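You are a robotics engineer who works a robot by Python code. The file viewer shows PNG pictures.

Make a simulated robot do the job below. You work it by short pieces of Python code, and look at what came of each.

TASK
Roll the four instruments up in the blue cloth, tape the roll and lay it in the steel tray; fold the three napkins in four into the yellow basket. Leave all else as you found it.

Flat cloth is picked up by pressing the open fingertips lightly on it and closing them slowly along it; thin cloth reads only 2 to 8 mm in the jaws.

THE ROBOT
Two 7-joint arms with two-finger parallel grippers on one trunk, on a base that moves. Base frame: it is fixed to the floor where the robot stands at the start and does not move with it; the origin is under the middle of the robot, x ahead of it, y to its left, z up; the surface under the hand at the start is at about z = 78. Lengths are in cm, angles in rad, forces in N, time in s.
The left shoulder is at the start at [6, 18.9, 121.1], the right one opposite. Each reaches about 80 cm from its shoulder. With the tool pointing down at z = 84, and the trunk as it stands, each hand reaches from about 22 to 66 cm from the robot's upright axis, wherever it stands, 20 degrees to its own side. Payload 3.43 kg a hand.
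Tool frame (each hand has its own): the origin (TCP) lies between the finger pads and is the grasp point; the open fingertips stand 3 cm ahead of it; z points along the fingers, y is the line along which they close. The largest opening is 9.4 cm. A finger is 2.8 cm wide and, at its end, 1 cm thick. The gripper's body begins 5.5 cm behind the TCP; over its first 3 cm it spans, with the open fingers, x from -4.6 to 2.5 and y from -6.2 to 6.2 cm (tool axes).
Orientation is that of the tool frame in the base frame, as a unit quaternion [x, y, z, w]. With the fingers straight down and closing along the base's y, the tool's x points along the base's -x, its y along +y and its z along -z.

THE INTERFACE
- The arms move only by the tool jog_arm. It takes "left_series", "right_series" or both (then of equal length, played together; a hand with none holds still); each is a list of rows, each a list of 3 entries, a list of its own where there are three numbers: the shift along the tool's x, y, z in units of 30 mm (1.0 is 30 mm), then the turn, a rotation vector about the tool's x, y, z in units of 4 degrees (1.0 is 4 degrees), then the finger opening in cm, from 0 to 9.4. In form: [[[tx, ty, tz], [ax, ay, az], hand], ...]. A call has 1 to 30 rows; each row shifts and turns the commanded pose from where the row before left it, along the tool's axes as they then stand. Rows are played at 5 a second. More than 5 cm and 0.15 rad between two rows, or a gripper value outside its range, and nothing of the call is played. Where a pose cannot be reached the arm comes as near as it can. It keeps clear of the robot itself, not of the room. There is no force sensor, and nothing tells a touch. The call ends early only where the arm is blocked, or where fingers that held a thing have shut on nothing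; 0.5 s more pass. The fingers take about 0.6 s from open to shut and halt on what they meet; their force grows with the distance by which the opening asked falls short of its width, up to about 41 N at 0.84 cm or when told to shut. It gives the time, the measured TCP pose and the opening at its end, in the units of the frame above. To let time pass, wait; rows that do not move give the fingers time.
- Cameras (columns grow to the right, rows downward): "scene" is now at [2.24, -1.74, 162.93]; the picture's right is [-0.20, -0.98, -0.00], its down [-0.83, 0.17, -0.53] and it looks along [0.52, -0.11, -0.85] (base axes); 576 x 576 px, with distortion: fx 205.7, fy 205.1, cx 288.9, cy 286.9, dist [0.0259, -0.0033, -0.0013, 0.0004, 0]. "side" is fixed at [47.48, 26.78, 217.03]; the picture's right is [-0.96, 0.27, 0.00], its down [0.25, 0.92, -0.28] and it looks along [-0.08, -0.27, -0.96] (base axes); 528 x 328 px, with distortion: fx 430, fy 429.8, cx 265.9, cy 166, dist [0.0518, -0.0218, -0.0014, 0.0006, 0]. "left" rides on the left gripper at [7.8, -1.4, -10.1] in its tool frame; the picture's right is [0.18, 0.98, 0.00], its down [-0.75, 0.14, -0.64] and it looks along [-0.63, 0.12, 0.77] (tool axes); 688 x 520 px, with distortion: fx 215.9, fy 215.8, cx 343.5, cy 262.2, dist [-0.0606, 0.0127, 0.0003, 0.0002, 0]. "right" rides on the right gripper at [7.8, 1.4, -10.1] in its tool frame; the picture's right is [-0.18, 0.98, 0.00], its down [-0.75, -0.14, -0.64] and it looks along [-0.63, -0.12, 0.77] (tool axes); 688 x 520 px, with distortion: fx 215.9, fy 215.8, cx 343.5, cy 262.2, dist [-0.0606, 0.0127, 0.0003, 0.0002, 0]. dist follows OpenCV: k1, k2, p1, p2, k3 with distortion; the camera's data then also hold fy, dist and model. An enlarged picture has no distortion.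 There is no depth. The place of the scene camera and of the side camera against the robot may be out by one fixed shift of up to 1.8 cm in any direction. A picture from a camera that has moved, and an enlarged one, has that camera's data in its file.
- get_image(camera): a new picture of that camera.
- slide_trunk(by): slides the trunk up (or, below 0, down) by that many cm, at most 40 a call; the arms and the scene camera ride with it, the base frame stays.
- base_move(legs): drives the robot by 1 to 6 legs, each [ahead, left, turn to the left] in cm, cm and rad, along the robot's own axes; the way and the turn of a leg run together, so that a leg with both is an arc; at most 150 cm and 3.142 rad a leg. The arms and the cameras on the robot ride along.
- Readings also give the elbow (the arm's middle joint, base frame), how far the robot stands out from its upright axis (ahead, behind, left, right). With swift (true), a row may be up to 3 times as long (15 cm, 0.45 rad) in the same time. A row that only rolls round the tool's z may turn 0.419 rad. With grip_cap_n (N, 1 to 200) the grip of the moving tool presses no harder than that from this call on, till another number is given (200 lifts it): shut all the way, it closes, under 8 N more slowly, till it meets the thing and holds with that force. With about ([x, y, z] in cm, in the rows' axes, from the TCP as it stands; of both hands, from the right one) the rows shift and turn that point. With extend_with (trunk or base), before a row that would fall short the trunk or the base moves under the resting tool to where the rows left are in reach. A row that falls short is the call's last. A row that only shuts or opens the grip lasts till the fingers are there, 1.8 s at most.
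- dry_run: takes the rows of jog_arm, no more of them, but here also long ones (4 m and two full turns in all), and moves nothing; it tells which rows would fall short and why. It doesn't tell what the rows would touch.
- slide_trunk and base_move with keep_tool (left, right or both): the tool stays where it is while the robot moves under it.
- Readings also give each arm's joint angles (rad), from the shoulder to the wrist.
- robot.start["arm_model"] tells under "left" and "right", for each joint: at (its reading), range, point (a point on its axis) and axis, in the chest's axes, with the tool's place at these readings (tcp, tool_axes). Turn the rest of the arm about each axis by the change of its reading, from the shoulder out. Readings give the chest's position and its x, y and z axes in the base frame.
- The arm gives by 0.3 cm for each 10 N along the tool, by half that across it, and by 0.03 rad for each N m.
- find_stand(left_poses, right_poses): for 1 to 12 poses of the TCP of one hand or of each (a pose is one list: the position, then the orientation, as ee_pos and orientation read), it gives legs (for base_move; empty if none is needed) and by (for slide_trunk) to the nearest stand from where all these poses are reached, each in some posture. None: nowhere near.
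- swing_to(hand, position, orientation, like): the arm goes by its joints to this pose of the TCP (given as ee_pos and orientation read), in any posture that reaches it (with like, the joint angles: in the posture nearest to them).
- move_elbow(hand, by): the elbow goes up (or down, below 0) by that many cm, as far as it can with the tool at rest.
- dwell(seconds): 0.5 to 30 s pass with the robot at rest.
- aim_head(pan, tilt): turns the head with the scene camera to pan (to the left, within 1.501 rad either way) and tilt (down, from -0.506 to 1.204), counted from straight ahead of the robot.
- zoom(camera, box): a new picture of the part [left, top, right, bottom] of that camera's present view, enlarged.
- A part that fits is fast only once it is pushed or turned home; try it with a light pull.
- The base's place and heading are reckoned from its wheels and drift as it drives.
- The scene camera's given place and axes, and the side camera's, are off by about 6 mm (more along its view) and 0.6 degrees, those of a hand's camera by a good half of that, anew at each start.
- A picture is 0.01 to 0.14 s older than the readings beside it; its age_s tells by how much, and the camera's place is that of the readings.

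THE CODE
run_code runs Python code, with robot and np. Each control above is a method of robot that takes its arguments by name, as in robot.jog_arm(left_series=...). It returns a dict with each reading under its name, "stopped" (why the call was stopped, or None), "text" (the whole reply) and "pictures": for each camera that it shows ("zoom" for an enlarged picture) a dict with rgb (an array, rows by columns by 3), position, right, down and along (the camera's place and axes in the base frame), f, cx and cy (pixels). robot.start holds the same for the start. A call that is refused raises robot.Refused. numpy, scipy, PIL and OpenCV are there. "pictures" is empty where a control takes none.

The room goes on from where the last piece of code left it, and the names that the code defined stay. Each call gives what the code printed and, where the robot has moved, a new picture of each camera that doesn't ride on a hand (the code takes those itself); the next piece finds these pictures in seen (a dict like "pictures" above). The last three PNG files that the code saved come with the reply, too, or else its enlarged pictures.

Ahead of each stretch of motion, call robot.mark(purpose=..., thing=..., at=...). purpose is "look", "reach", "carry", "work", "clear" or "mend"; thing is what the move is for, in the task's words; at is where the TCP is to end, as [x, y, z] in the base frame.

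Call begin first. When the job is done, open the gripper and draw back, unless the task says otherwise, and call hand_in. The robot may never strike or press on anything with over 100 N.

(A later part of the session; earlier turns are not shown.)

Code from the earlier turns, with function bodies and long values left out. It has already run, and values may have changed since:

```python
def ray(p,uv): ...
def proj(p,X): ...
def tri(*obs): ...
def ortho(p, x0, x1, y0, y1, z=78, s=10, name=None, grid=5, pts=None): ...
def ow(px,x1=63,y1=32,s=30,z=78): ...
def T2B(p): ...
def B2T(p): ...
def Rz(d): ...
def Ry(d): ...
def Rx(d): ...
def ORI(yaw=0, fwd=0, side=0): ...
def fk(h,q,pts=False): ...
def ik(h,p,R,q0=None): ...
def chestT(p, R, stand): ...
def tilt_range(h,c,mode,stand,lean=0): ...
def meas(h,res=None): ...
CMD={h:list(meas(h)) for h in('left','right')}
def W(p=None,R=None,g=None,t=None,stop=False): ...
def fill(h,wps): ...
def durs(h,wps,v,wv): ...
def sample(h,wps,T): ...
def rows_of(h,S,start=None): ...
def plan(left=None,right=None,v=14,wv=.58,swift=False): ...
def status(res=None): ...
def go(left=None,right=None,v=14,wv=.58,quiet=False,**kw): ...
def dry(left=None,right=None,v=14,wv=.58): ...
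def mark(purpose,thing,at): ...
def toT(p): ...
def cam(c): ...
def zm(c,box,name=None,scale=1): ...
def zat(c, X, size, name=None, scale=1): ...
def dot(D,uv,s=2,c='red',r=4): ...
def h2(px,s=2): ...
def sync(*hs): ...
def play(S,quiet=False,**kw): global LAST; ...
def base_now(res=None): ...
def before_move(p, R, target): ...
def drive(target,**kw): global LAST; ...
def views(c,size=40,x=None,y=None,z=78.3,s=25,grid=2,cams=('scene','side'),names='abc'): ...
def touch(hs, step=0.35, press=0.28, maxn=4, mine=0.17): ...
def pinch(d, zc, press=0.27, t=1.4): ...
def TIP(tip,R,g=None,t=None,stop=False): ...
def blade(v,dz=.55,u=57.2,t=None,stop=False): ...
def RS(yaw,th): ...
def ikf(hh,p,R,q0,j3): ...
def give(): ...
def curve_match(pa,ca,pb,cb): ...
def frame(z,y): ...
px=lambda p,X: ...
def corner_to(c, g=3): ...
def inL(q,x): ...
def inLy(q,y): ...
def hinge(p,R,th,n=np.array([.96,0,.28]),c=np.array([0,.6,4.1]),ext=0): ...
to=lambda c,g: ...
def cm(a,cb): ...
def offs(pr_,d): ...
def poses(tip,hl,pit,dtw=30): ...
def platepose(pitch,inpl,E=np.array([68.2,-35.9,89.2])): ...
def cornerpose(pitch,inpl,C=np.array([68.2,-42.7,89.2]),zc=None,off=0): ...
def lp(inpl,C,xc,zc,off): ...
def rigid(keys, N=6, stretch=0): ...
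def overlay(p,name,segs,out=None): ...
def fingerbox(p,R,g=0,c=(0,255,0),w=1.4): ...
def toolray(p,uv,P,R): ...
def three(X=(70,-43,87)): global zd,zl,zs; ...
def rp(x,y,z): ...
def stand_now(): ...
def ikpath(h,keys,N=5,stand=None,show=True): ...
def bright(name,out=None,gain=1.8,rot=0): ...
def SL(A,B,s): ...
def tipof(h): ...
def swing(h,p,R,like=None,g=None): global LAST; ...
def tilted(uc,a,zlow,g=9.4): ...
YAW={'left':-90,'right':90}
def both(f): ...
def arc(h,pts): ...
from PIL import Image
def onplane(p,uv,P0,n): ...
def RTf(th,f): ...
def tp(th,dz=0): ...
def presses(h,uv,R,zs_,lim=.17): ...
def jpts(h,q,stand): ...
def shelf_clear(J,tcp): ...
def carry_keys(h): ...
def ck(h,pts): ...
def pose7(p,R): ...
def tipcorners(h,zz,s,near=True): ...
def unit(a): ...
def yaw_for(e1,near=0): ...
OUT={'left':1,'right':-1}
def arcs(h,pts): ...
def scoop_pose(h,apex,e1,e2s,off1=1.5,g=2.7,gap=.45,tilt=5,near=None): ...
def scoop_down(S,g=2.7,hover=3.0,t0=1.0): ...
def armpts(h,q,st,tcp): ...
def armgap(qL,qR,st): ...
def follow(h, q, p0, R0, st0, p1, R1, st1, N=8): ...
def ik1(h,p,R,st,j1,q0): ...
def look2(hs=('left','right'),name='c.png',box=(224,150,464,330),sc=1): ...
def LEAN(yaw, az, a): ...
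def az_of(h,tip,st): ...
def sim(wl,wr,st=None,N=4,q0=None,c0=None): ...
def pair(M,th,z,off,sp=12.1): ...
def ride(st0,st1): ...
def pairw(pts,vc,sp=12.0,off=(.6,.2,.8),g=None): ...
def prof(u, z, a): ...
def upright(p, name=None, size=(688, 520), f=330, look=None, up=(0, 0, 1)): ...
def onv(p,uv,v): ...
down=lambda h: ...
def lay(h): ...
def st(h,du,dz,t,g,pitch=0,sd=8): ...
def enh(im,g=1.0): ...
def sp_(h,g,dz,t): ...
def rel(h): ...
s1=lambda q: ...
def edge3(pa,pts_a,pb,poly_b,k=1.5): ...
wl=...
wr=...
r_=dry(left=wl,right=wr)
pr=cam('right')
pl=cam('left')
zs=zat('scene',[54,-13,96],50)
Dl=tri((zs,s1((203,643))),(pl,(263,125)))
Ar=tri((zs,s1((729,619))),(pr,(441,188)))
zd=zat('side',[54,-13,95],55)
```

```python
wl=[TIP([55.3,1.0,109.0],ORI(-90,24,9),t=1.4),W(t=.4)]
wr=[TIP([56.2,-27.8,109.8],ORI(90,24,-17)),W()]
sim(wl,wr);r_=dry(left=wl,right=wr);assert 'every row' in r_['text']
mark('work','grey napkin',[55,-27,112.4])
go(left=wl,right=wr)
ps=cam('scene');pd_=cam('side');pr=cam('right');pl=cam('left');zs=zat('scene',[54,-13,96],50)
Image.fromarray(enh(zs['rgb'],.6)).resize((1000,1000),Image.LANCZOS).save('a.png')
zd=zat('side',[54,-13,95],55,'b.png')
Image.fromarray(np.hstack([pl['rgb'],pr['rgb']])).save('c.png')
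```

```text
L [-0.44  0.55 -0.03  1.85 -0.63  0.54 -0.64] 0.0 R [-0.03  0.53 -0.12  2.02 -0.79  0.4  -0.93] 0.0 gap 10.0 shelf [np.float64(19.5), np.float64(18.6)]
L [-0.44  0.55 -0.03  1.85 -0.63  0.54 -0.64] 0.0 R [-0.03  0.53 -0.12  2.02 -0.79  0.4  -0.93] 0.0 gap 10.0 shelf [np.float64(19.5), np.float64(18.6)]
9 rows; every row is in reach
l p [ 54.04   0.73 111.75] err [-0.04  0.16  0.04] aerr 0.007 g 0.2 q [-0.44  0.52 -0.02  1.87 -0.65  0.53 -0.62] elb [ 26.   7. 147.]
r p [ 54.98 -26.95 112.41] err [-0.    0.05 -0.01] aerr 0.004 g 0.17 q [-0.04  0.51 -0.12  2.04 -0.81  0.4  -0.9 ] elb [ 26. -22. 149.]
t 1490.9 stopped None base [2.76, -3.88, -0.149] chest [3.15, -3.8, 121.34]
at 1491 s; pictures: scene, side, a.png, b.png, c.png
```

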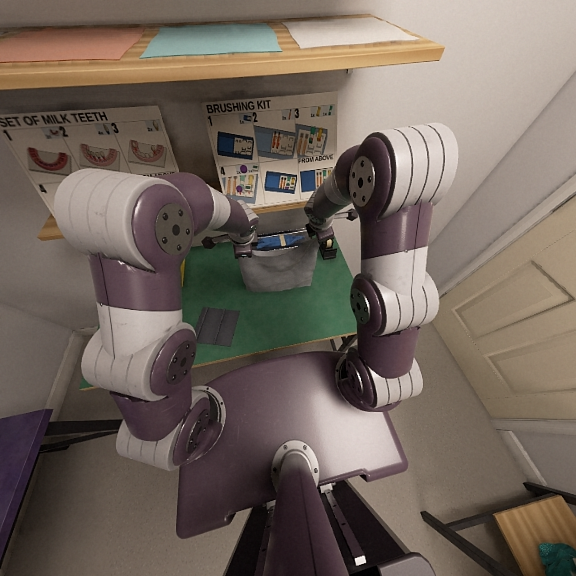

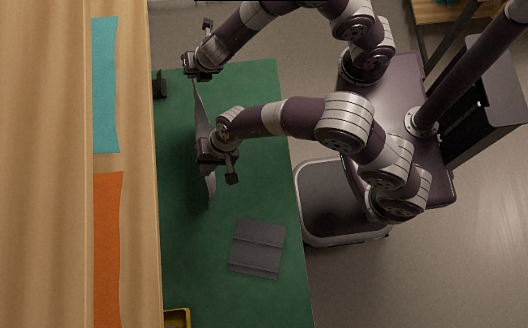

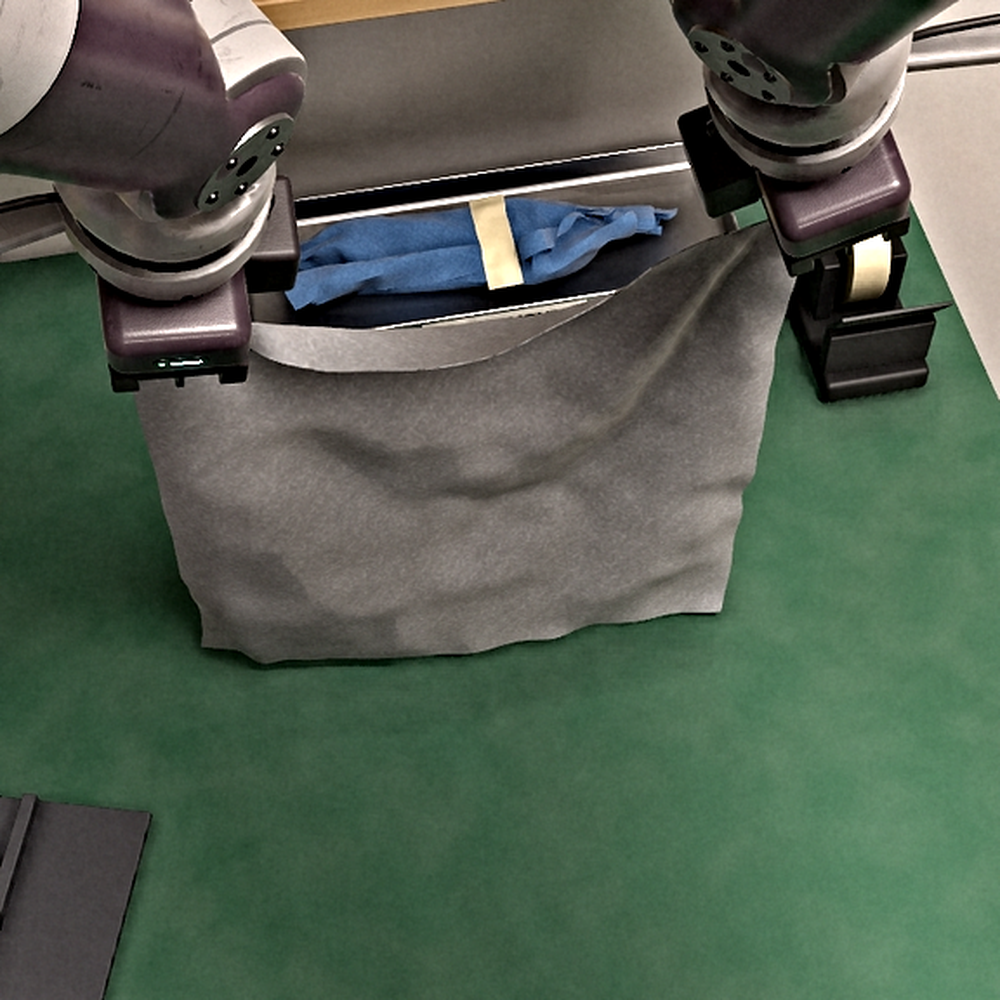

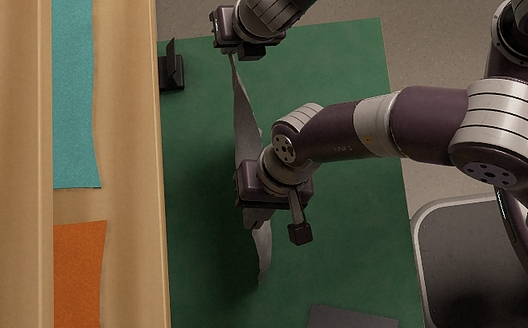

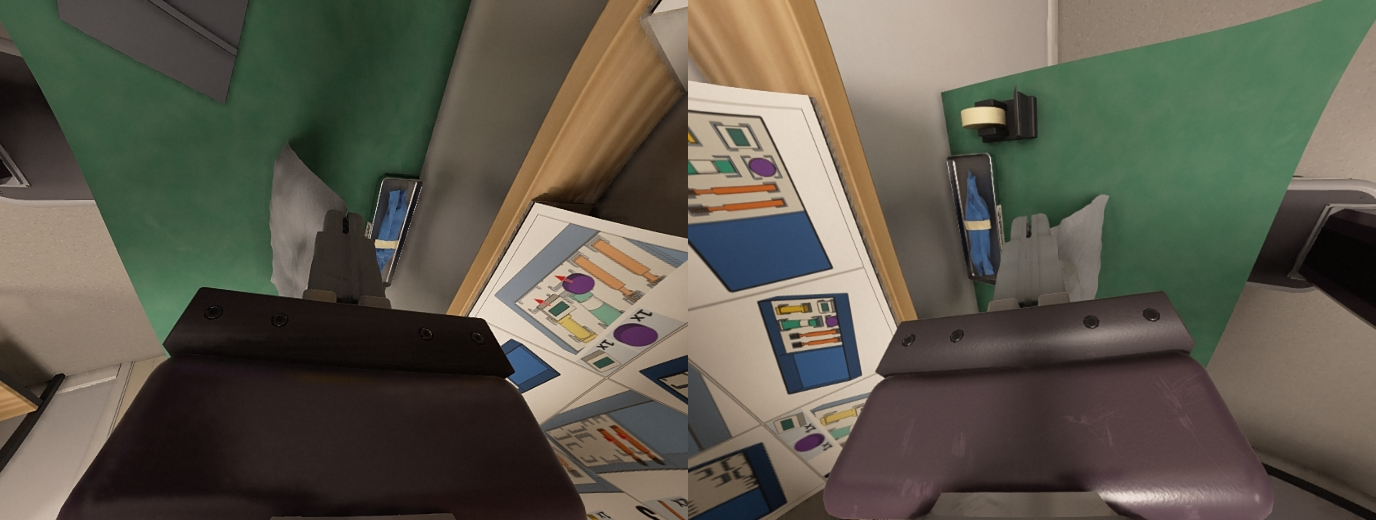

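```python
def onu(p,uv,u):
    v=ray(p,uv)[0];return p['position']+v*(u-p['position'][0])/v[0]
E=[(250,345),(280,364),(340,373),(420,371),(500,355),(560,326),(610,297),(650,268),(700,245),(765,222)]
for u_ in (53,55): print(np.array([onu(zs,s1(e),u_)[1:] for e in E]).round(1).tolist())
print('ridge',np.array([onu(zs,s1(e),56)[1:] for e in [(255,323),(350,329),(450,327),(560,315)]]).round(1).tolist())
Dl=tri((zs,s1((202,647))),(pl,(288,143)));Ar=tri((zs,s1((722,611))),(pr,(420,196)));print(Dl,Ar)
for h in CMD: print(h,proj(zs,tipof(h))/.576)
zd=zm('side',[170,60,250,215]);Image.fromarray(enh(zd['rgb'],.6)).resize((1056,656),Image.BICUBIC).save('b.png')
zd2=zm('side',[175,68,235,148]);Image.fromarray(enh(zd2['rgb'],.6)).resize((1056,656),Image.BICUBIC).save('c.png')
```

```text
[[-2.8, 111.0], [-3.8, 109.6], [-6.2, 108.4], [-9.7, 107.7], [-13.2, 107.8], [-15.9, 109.1], [-18.1, 110.4], [-19.8, 111.7], [-21.9, 112.6], [-24.6, 113.4]]
[[-2.7, 108.8], [-3.8, 107.3], [-6.3, 106.1], [-9.9, 105.3], [-13.6, 105.5], [-16.4, 106.8], [-18.6, 108.1], [-20.4, 109.6], [-22.6, 110.5], [-25.4, 111.3]]
ridge [[-3.1, 109.0], [-7.1, 107.7], [-11.5, 106.8], [-16.6, 106.4]]
(array([57.88,  4.08, 81.11]), array([0.14, 0.14])) (array([ 54.92, -26.11,  79.77]), array([0.29, 0.29]))
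left [162.02339427 350.87285295]
right [805.00536935 218.30438931]
at 1491 s; pictures: b.png, c.png
```

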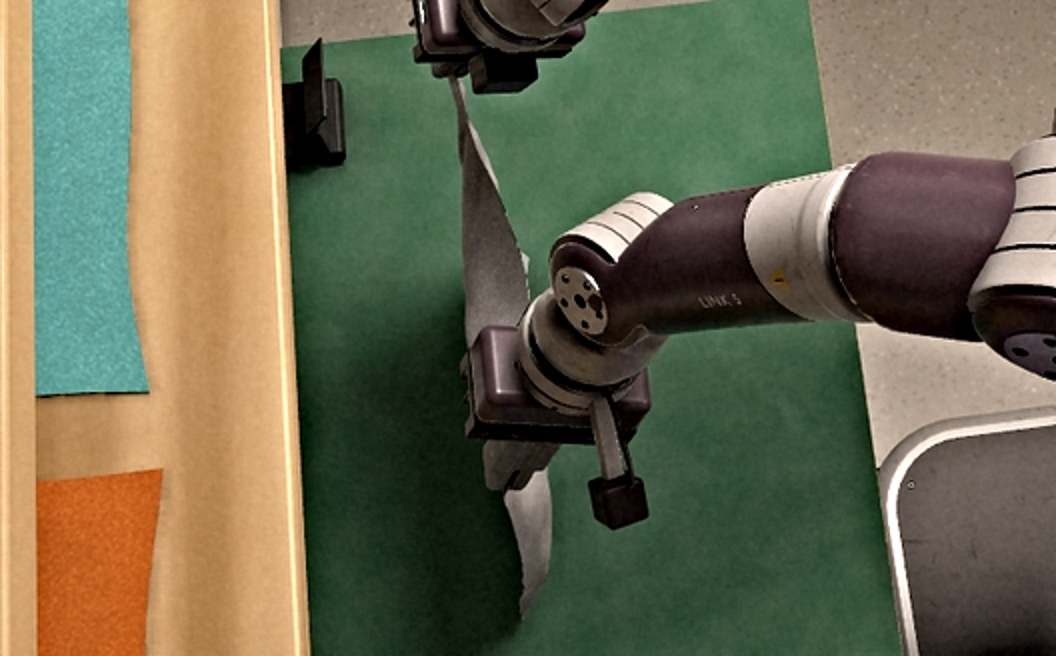

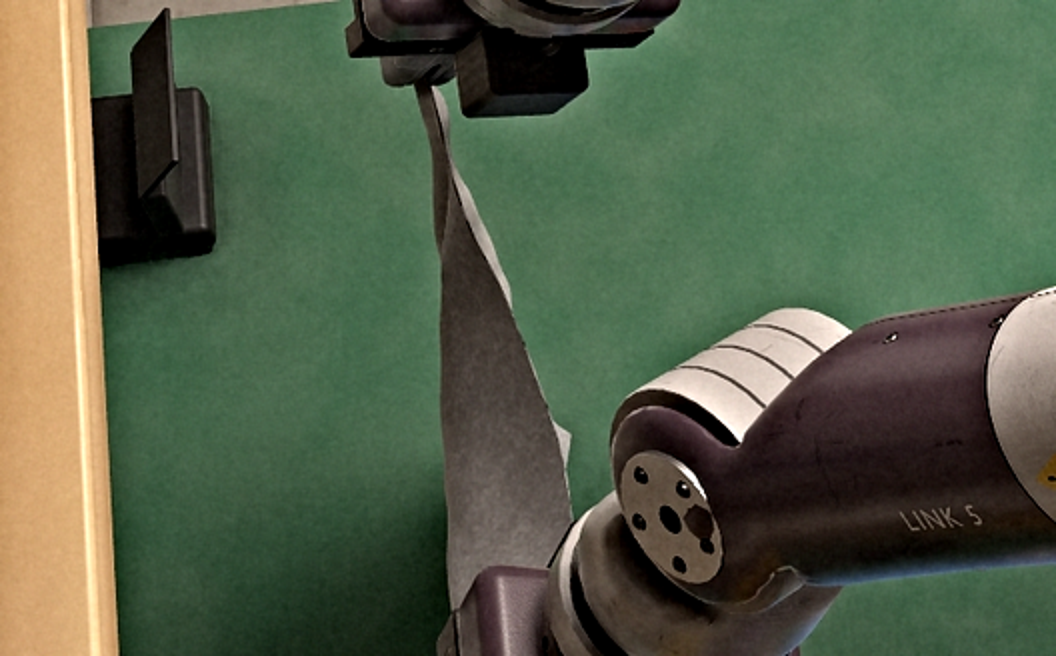

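```python
V={'left':0.6,'right':-29.2};DU={'left':0,'right':.9};Z0={'left':77.78,'right':78.65}
def arcs2(h,pts,ex): 
    return [TIP([u+DU[h],V[h],Z0[h]+dz+(ex if h=='right' else 0)],ORI(YAW[h],a,(sd+(5 if h=='right' else 0))*OUT[h]),t=t) for u,dz,a,sd,t in pts]
dp=[(47,31.6,24,11,1.0),(39.0,31.4,22,11,1.2),(38.2,31.0,21,11,.6),(40.5,29.2,19,11,.6),(44,26.3,16,11,.6),(49,21.3,12,11,.8),(53.5,16.8,8,11,.8),(56.6,13.8,6,11,.8)]
w=both(lambda h:arcs2(h,dp,.8));sim(w['left'],w['right']);r_=dry(**w)
```

```text
L [-0.58  0.35  0.04  2.09 -0.8   0.54 -0.35] 0.0 R [ 0.02  0.28 -0.08  2.32 -0.93  0.3  -0.81] 0.0 gap 10.7 shelf [np.float64(27.8), np.float64(27.0)]
L [-0.73  0.19  0.09  2.29 -0.81  0.56 -0.18] 0.0 R [ 0.03  0.04  0.02  2.53 -1.03  0.28 -0.71] 0.0 gap 10.5 shelf [np.float64(35.7), np.float64(34.9)]
L [-0.74  0.19  0.09  2.3  -0.79  0.55 -0.18] 0.0 R [ 0.03  0.02  0.05  2.53 -1.01  0.29 -0.71] 0.0 gap 10.4 shelf [np.float64(36.5), np.float64(35.6)]
L [-0.67  0.28  0.09  2.23 -0.76  0.52 -0.26] 0.0 R [ 0.02  0.13  0.08  2.43 -1.03  0.3  -0.68] 0.0 gap 10.3 shelf [np.float64(34.1), np.float64(33.2)]
L [-0.58  0.44  0.08  2.1  -0.7   0.5  -0.39] 0.0 R [ 0.01  0.31  0.08  2.28 -0.98  0.32 -0.72] 0.0 gap 10.1 shelf [np.float64(30.5), np.float64(29.5)]
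L [-0.49  0.68  0.05  1.88 -0.58  0.5  -0.58] 0.0 R [ 0.    0.59  0.04  2.05 -0.85  0.36 -0.83] 0.0 gap 9.9 shelf [np.float64(26.3), np.float64(25.0)]
L [-0.43  0.92  0.    1.63 -0.43  0.59 -0.79] 0.0 R [-0.    0.84 -0.01  1.8  -0.66  0.46 -1.02] 0.0 gap 9.8 shelf [np.float64(22.0), np.float64(20.9)]
L [-0.39  1.08 -0.04  1.44 -0.35  0.67 -0.89] 0.0 R [-0.    1.   -0.05  1.6  -0.55  0.54 -1.12] 0.0 gap 9.8 shelf [np.float64(18.8), np.float64(17.8)]
32 rows; every row is in reach
at 1491 s; pictures: scene, side
```

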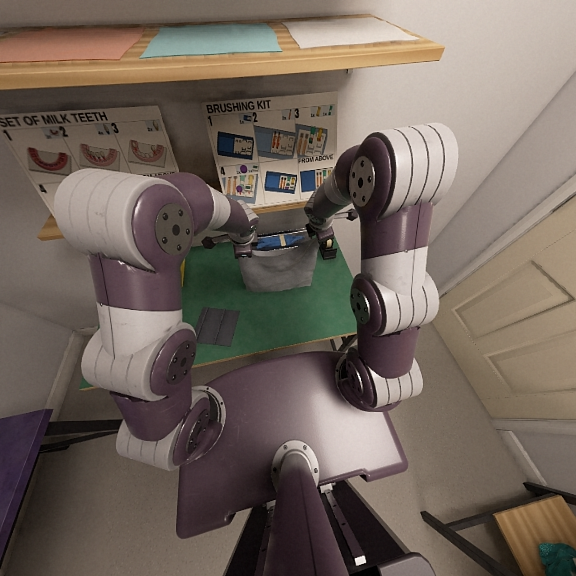

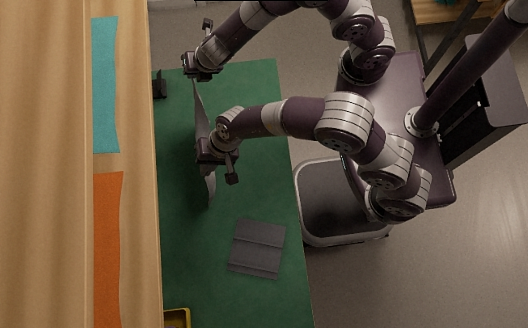

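```python
w=both(lambda h:arcs2(h,[(47,31.6,24,11,1.0),(38.4,31.3,21,11,1.4)],.8)+[W(t=.4)]);r_=dry(**w);assert 'every row' in r_['text']
mark('work','grey napkin',[38.3,-28.4,113])
go(**w)
ps=cam('scene');pd_=cam('side');pr=cam('right');pl=cam('left');zs=zat('scene',[39,-13,96],50)
Image.fromarray(enh(zs['rgb'],.6)).resize((1000,1000),Image.LANCZOS).save('a.png')
zd=zat('side',[39,-13,95],55,'b.png')
Image.fromarray(np.hstack([pl['rgb'],pr['rgb']])).save('c.png')
```

```text
14 rows; every row is in reach
l p [ 37.31   0.23 111.82] err [-0.01  0.16 -0.01] aerr 0.008 g 0.2 q [-0.74  0.24 -0.06  2.39 -0.78  0.55 -0.2 ] elb [ 17.   9. 152.]
r p [ 38.23 -28.38 113.44] err [ 0.01  0.04 -0.  ] aerr 0.002 g 0.17 q [ 0.03 -0.04  0.11  2.5  -0.92  0.31 -0.81] elb [ 13. -22. 153.]
t 1494.2 stopped None base [2.76, -3.88, -0.149] chest [3.04, -3.77, 121.18]
at 1496 s; pictures: scene, side, a.png, b.png, c.png
```

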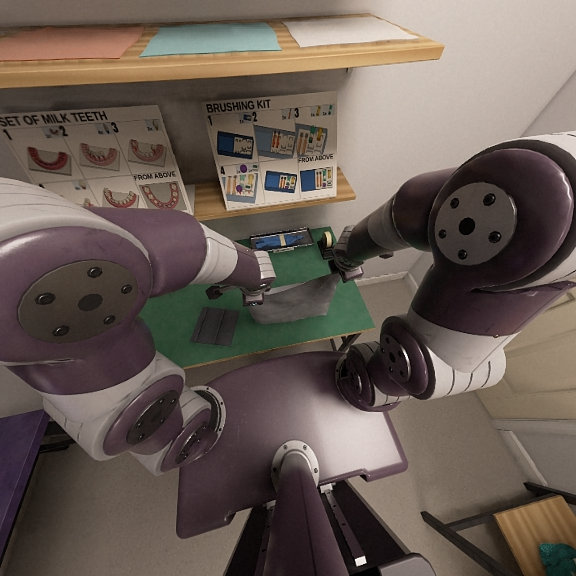

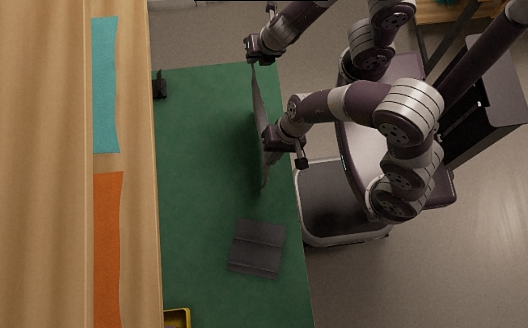

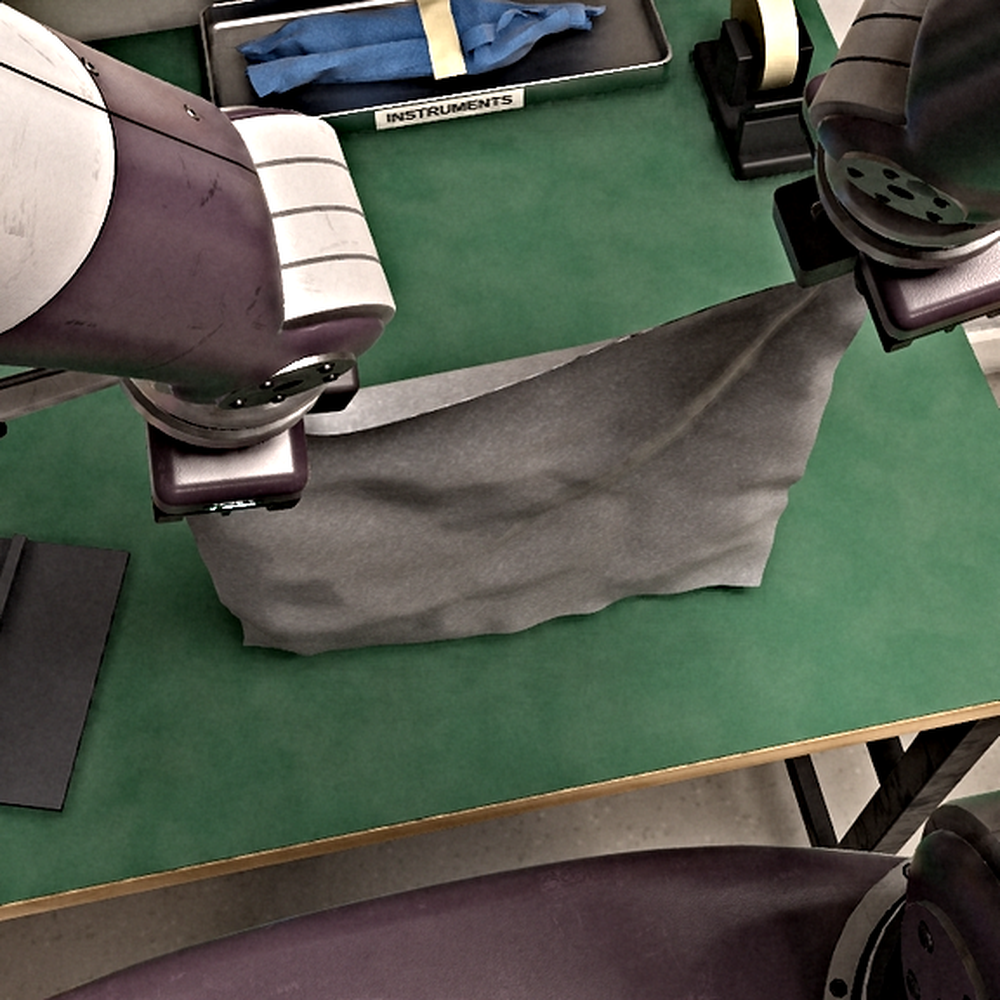

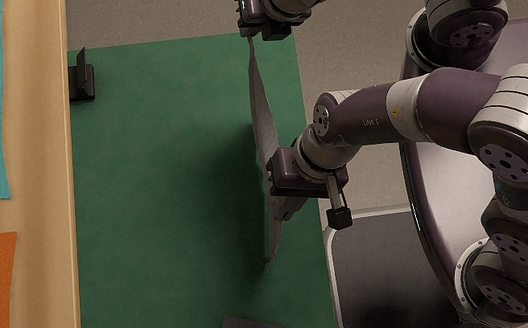

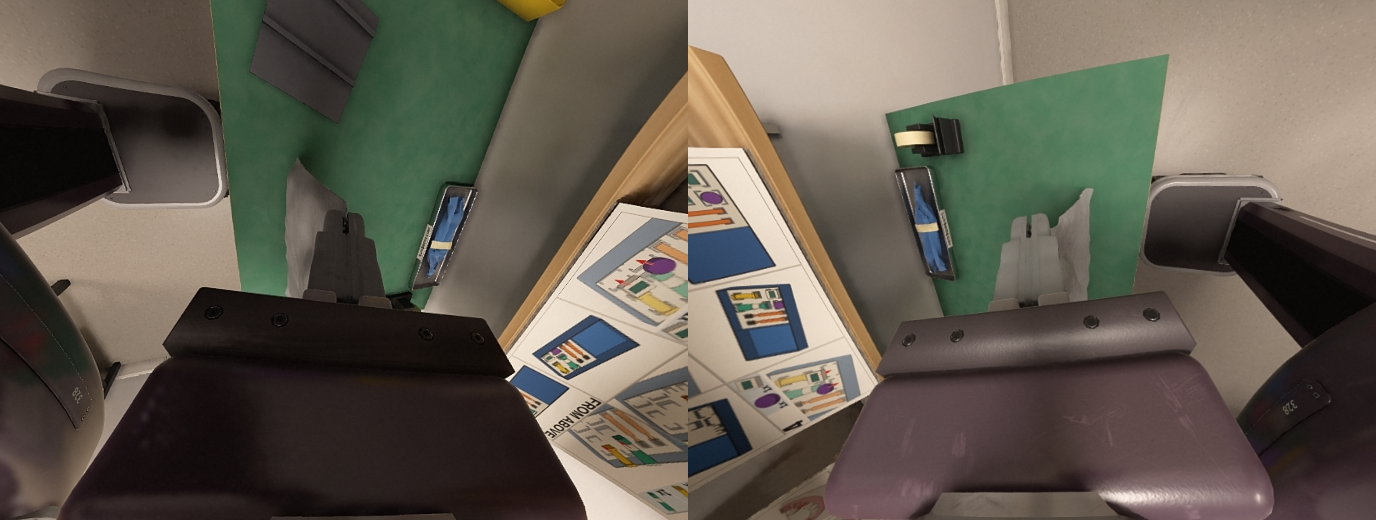

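```python
dp=[(41,29.4,19,11,.8),(44,27.2,16,11,.6),(48.5,22.8,12,11,.8),(53.2,17.9,8,11,.8),(56.8,14.2,6,11,.8)]
w=both(lambda h:arcs2(h,dp,.8));r_=dry(**w);assert 'every row' in r_['text']
mark('work','grey napkin',[57.4,-28.4,96])
go(**w)
ps=cam('scene');pd_=cam('side');pr=cam('right');pl=cam('left');zs=zat('scene',[50,-13,84],50)
Image.fromarray(enh(zs['rgb'],.6)).resize((1000,1000),Image.LANCZOS).save('a.png')
Image.fromarray(np.hstack([enh(ortho(pl,35,62,-16,8,z=77.9,s=26,grid=2),.5),enh(ortho(pr,35,62,-34,-10,z=78.8,s=26,grid=2),.5)])).save('b.png')
zd=zat('side',[50,-13,84],55,'c.png')
```

```text
19 rows; every row is in reach
l p [56.49  0.12 94.95] err [0.   0.08 0.04] aerr 0.006 g 0.2 q [-0.4   1.08 -0.1   1.51 -0.36  0.65 -0.89] elb [ 36.   4. 135.]
r p [ 57.3  -28.42  96.53] err [-0.09 -0.05  0.01] aerr 0.006 g 0.17 q [ 0.    0.93  0.03  1.6  -0.57  0.53 -1.12] elb [ 37. -23. 137.]
t 1500.6 stopped None base [2.76, -3.88, -0.149] chest [3.23, -3.84, 121.18]
at 1501 s; pictures: scene, side, a.png, b.png, c.png
```

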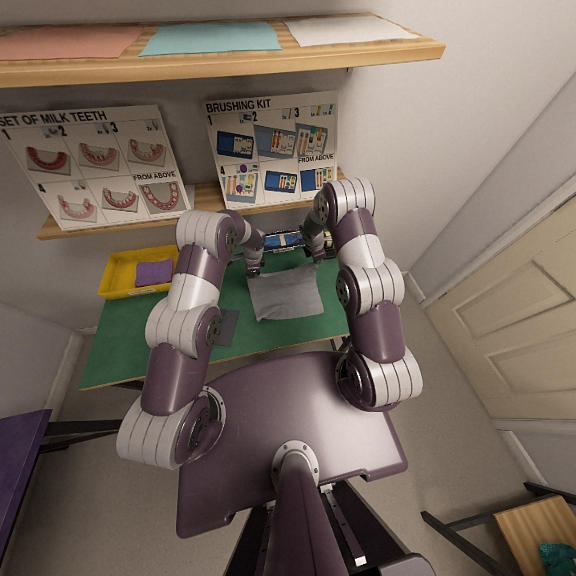

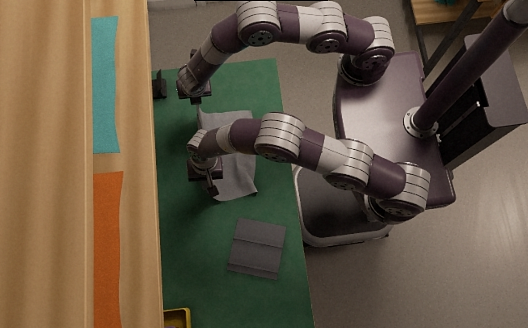

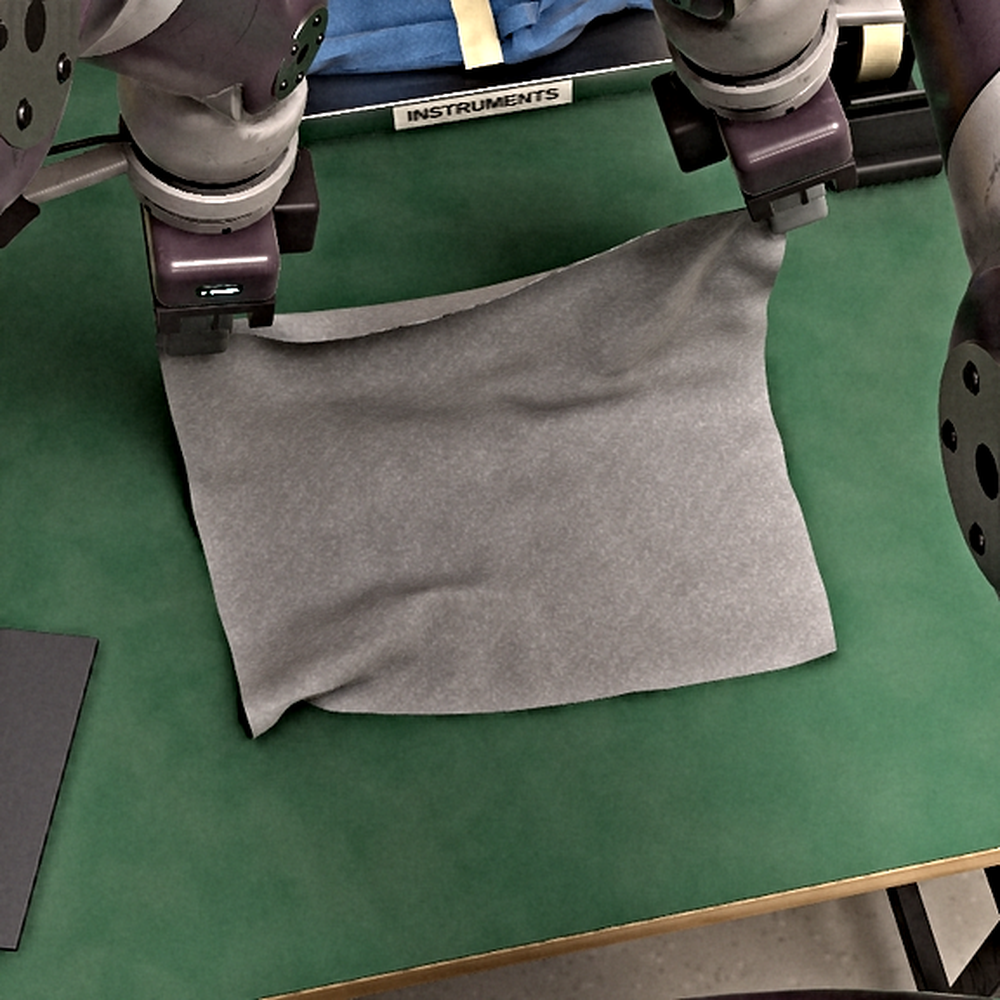

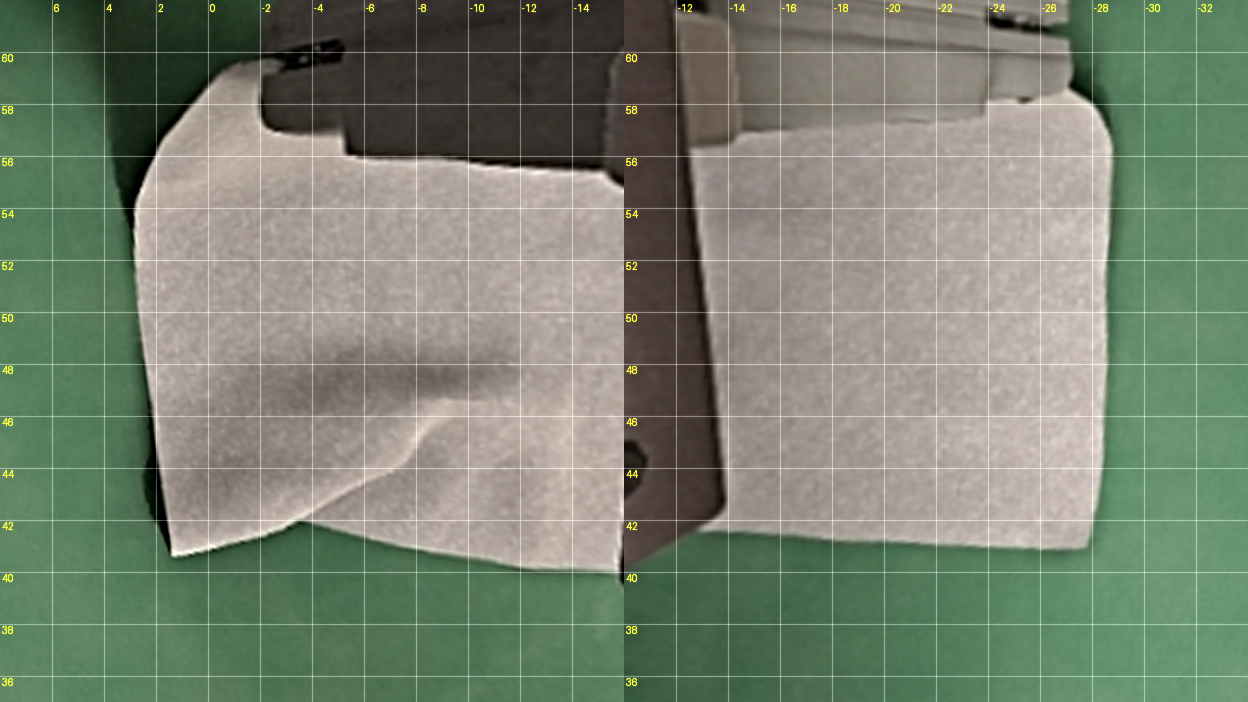

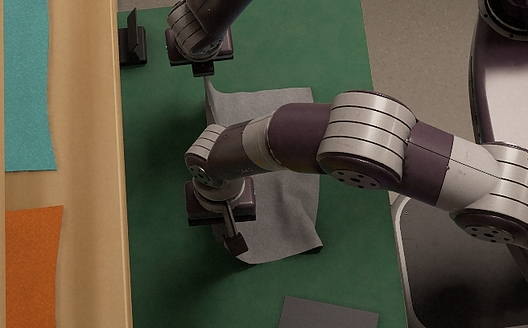

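```python
a=zat('scene',[43,-2,79],18);b=zat('left',[43,-2,79],18);c=zat('side',[43,-2,79],24)
for z,n in((a,'a.png'),(b,'b.png'),(c,'c.png')):
    I=Image.fromarray(enh(z['rgb'],.6));I=I.resize((I.width*3//2,I.height*3//2),Image.BICUBIC);I.save(n)
```

```text
at 1501 s; pictures: a.png, b.png, c.png
```

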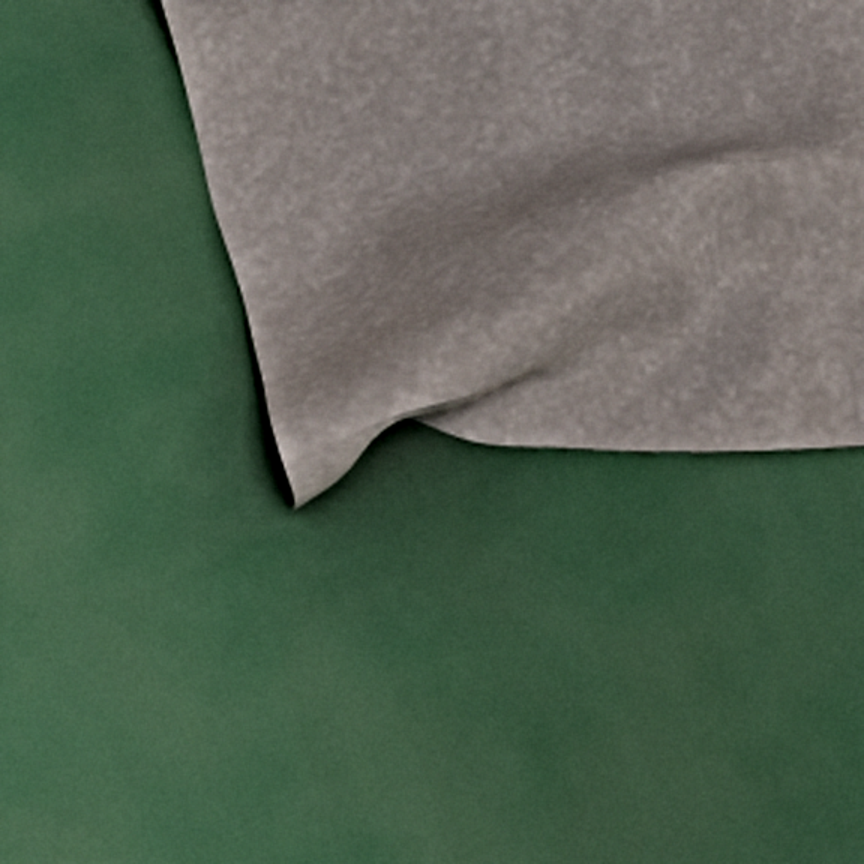

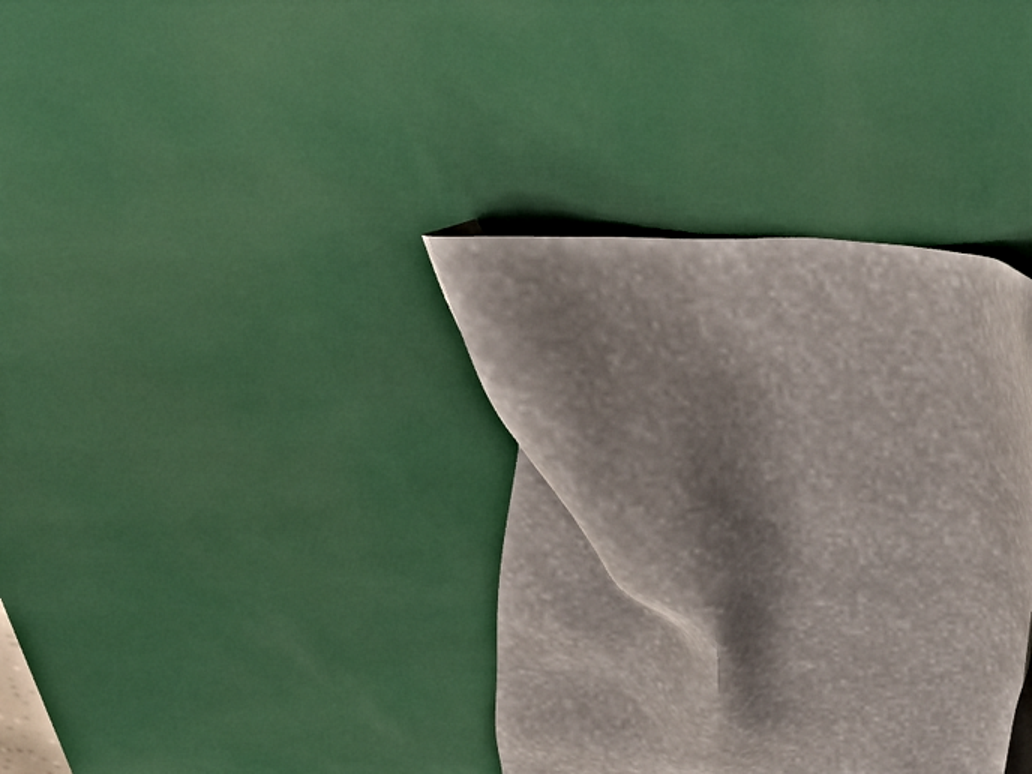

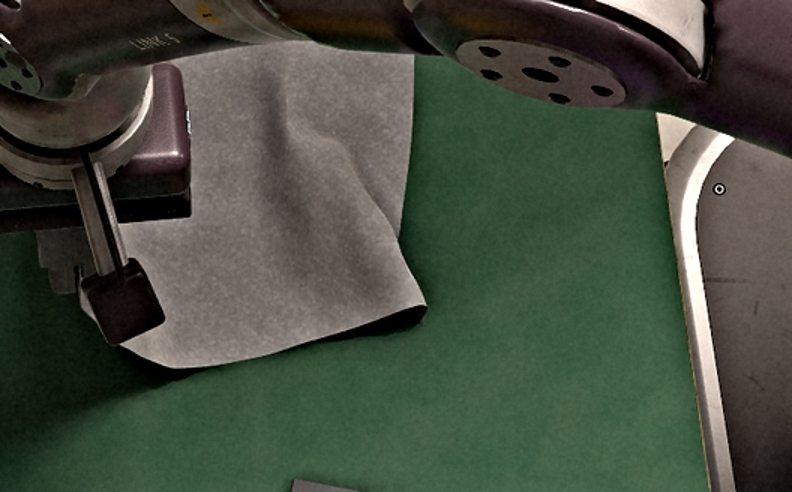

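```python
w=both(lambda h:arcs2(h,[(62.6,14.2,10,11,1.6)],.8));sim(w['left'],w['right']);r_=dry(**w);assert 'every row' in r_['text']
mark('work','grey napkin',[63,-28.4,96])
go(**w)
ps=cam('scene');pd_=cam('side');pr=cam('right');pl=cam('left');zs=zat('scene',[53,-13,84],50)
Image.fromarray(enh(zs['rgb'],.6)).resize((1000,1000),Image.LANCZOS).save('a.png')
Image.fromarray(np.hstack([enh(ortho(pl,38,65,-16,8,z=77.9,s=26,grid=2),.5),enh(ortho(pr,38,65,-34,-10,z=78.8,s=26,grid=2),.5)])).save('b.png')
zd=zat('side',[47,-2,79],24);Image.fromarray(enh(zd['rgb'],.6)).resize((792,492),Image.BICUBIC).save('c.png')
```

```text
L [-0.36  1.25 -0.16  1.24 -0.35  0.76 -0.96] 0.0 R [-0.    1.1  -0.05  1.34 -0.48  0.62 -1.23] 0.0 gap 9.9 shelf [np.float64(13.9), np.float64(12.8)]
8 rows; every row is in reach
l p [62.1   0.11 94.89] err [0.03 0.07 0.01] aerr 0.004 g 0.2 q [-0.37  1.22 -0.15  1.27 -0.37  0.74 -0.94] elb [ 38.   4. 131.]
r p [ 62.94 -28.34  96.48] err [-0.04  0.05 -0.01] aerr 0.005 g 0.17 q [-0.    1.07 -0.03  1.38 -0.5   0.61 -1.2 ] elb [ 39. -23. 134.]
t 1503.5 stopped None base [2.76, -3.88, -0.149] chest [3.28, -3.83, 121.18]
at 1504 s; pictures: scene, side, a.png, b.png, c.png
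```

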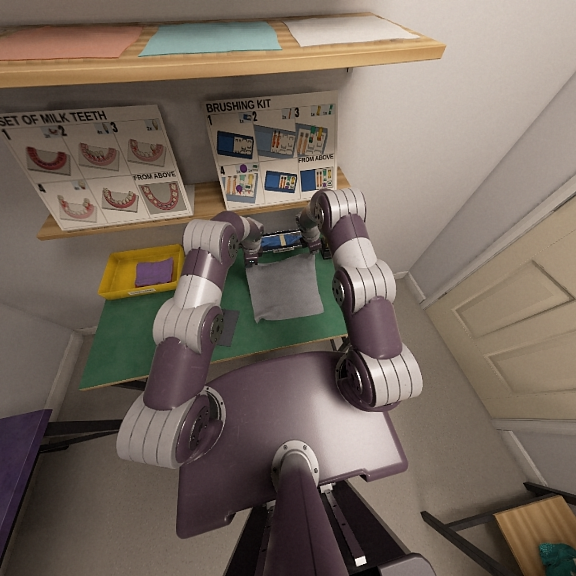

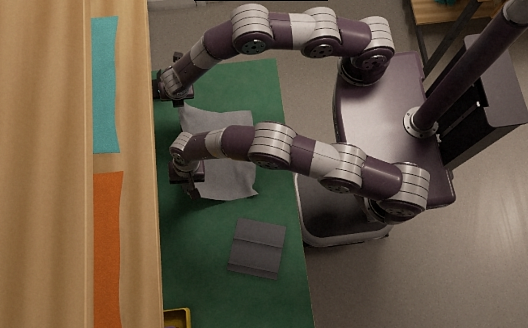

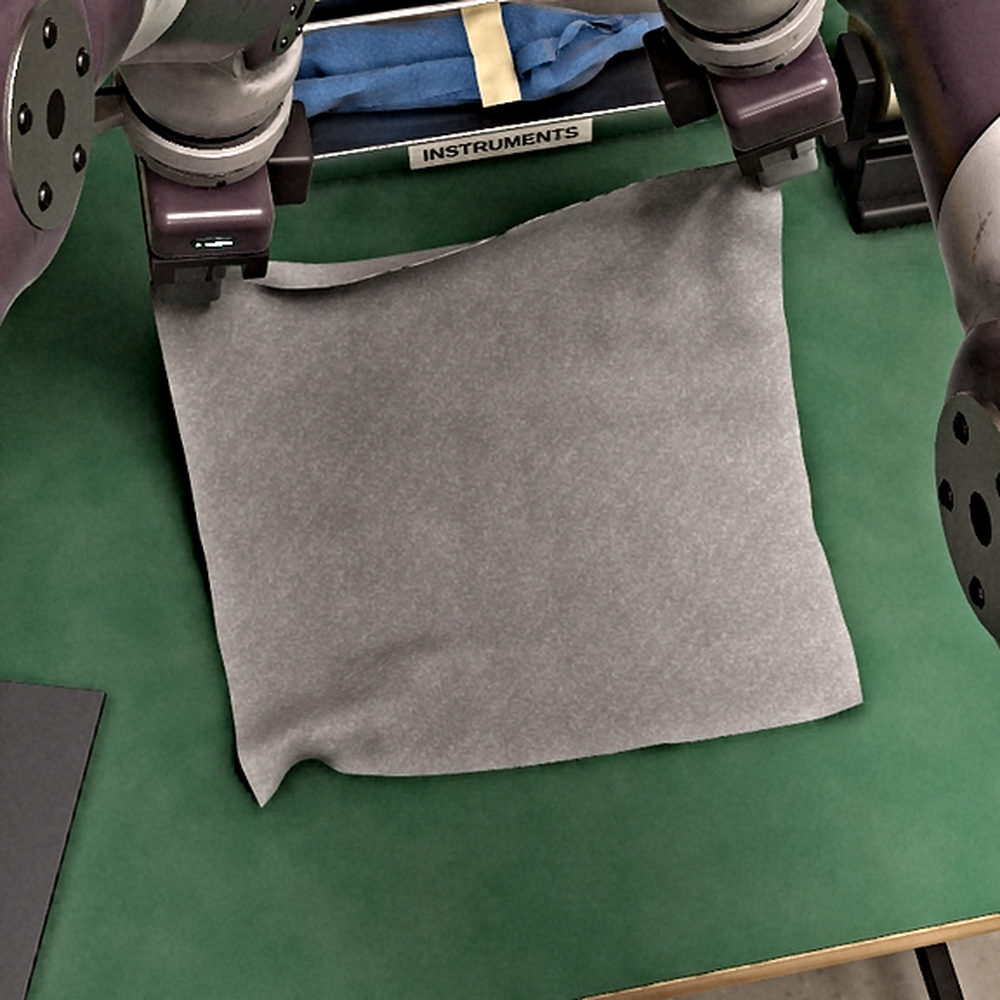

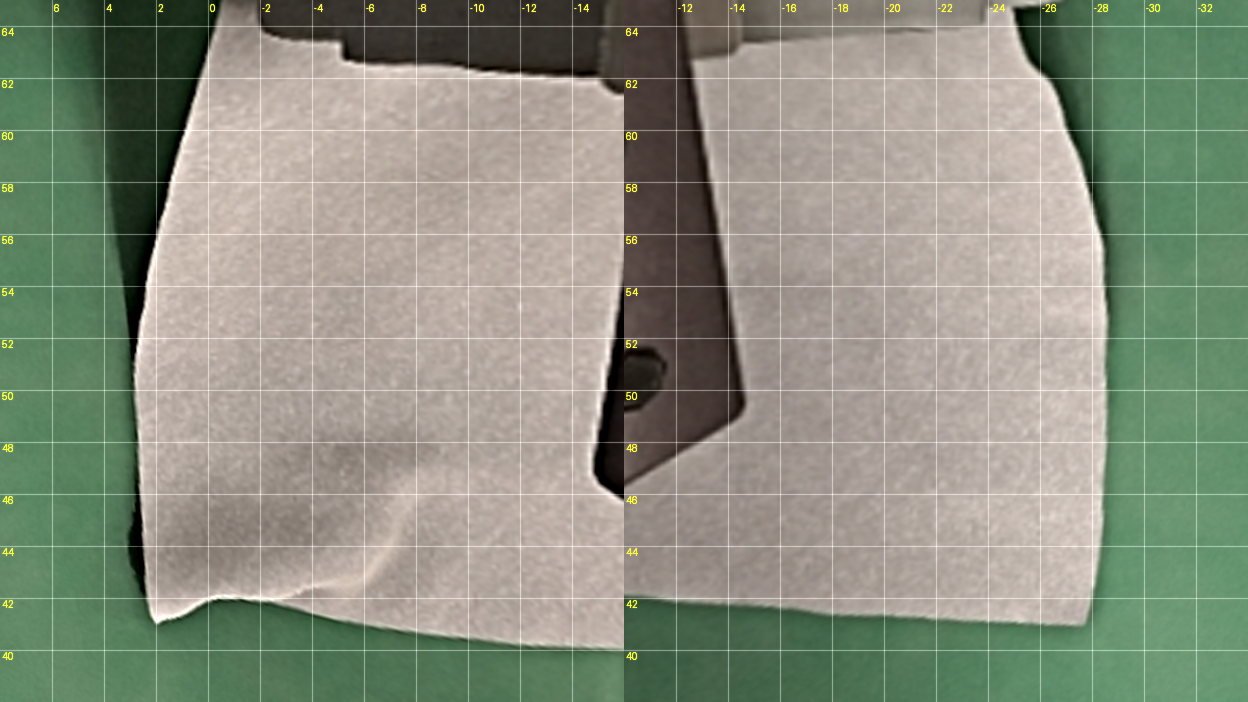

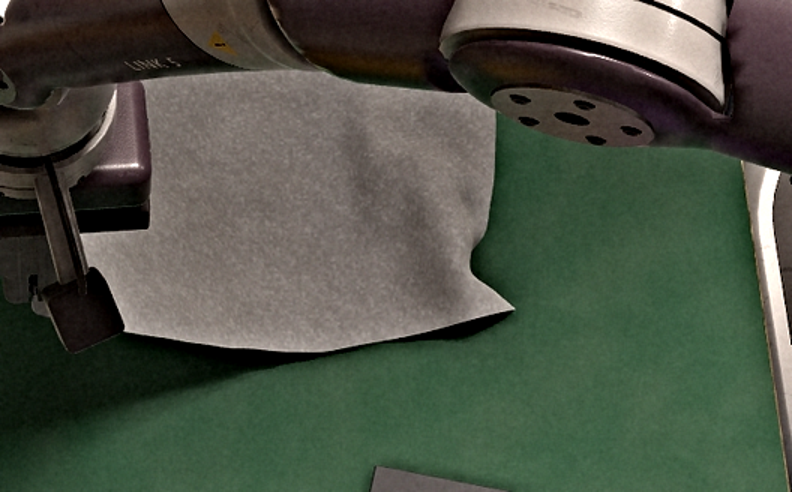

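```python
a=zat('scene',[43,0,79],14);b=zat('left',[43,0,79],14)
for z,n in((a,'a.png'),(b,'b.png')):
    I=Image.fromarray(np.clip(255*(z['rgb']/255.)**.6,0,255).astype(np.uint8));I=I.resize((I.width*3//2,I.height*3//2),Image.BICUBIC);I.save(n)
```

```text
at 1504 s; pictures: a.png, b.png
```

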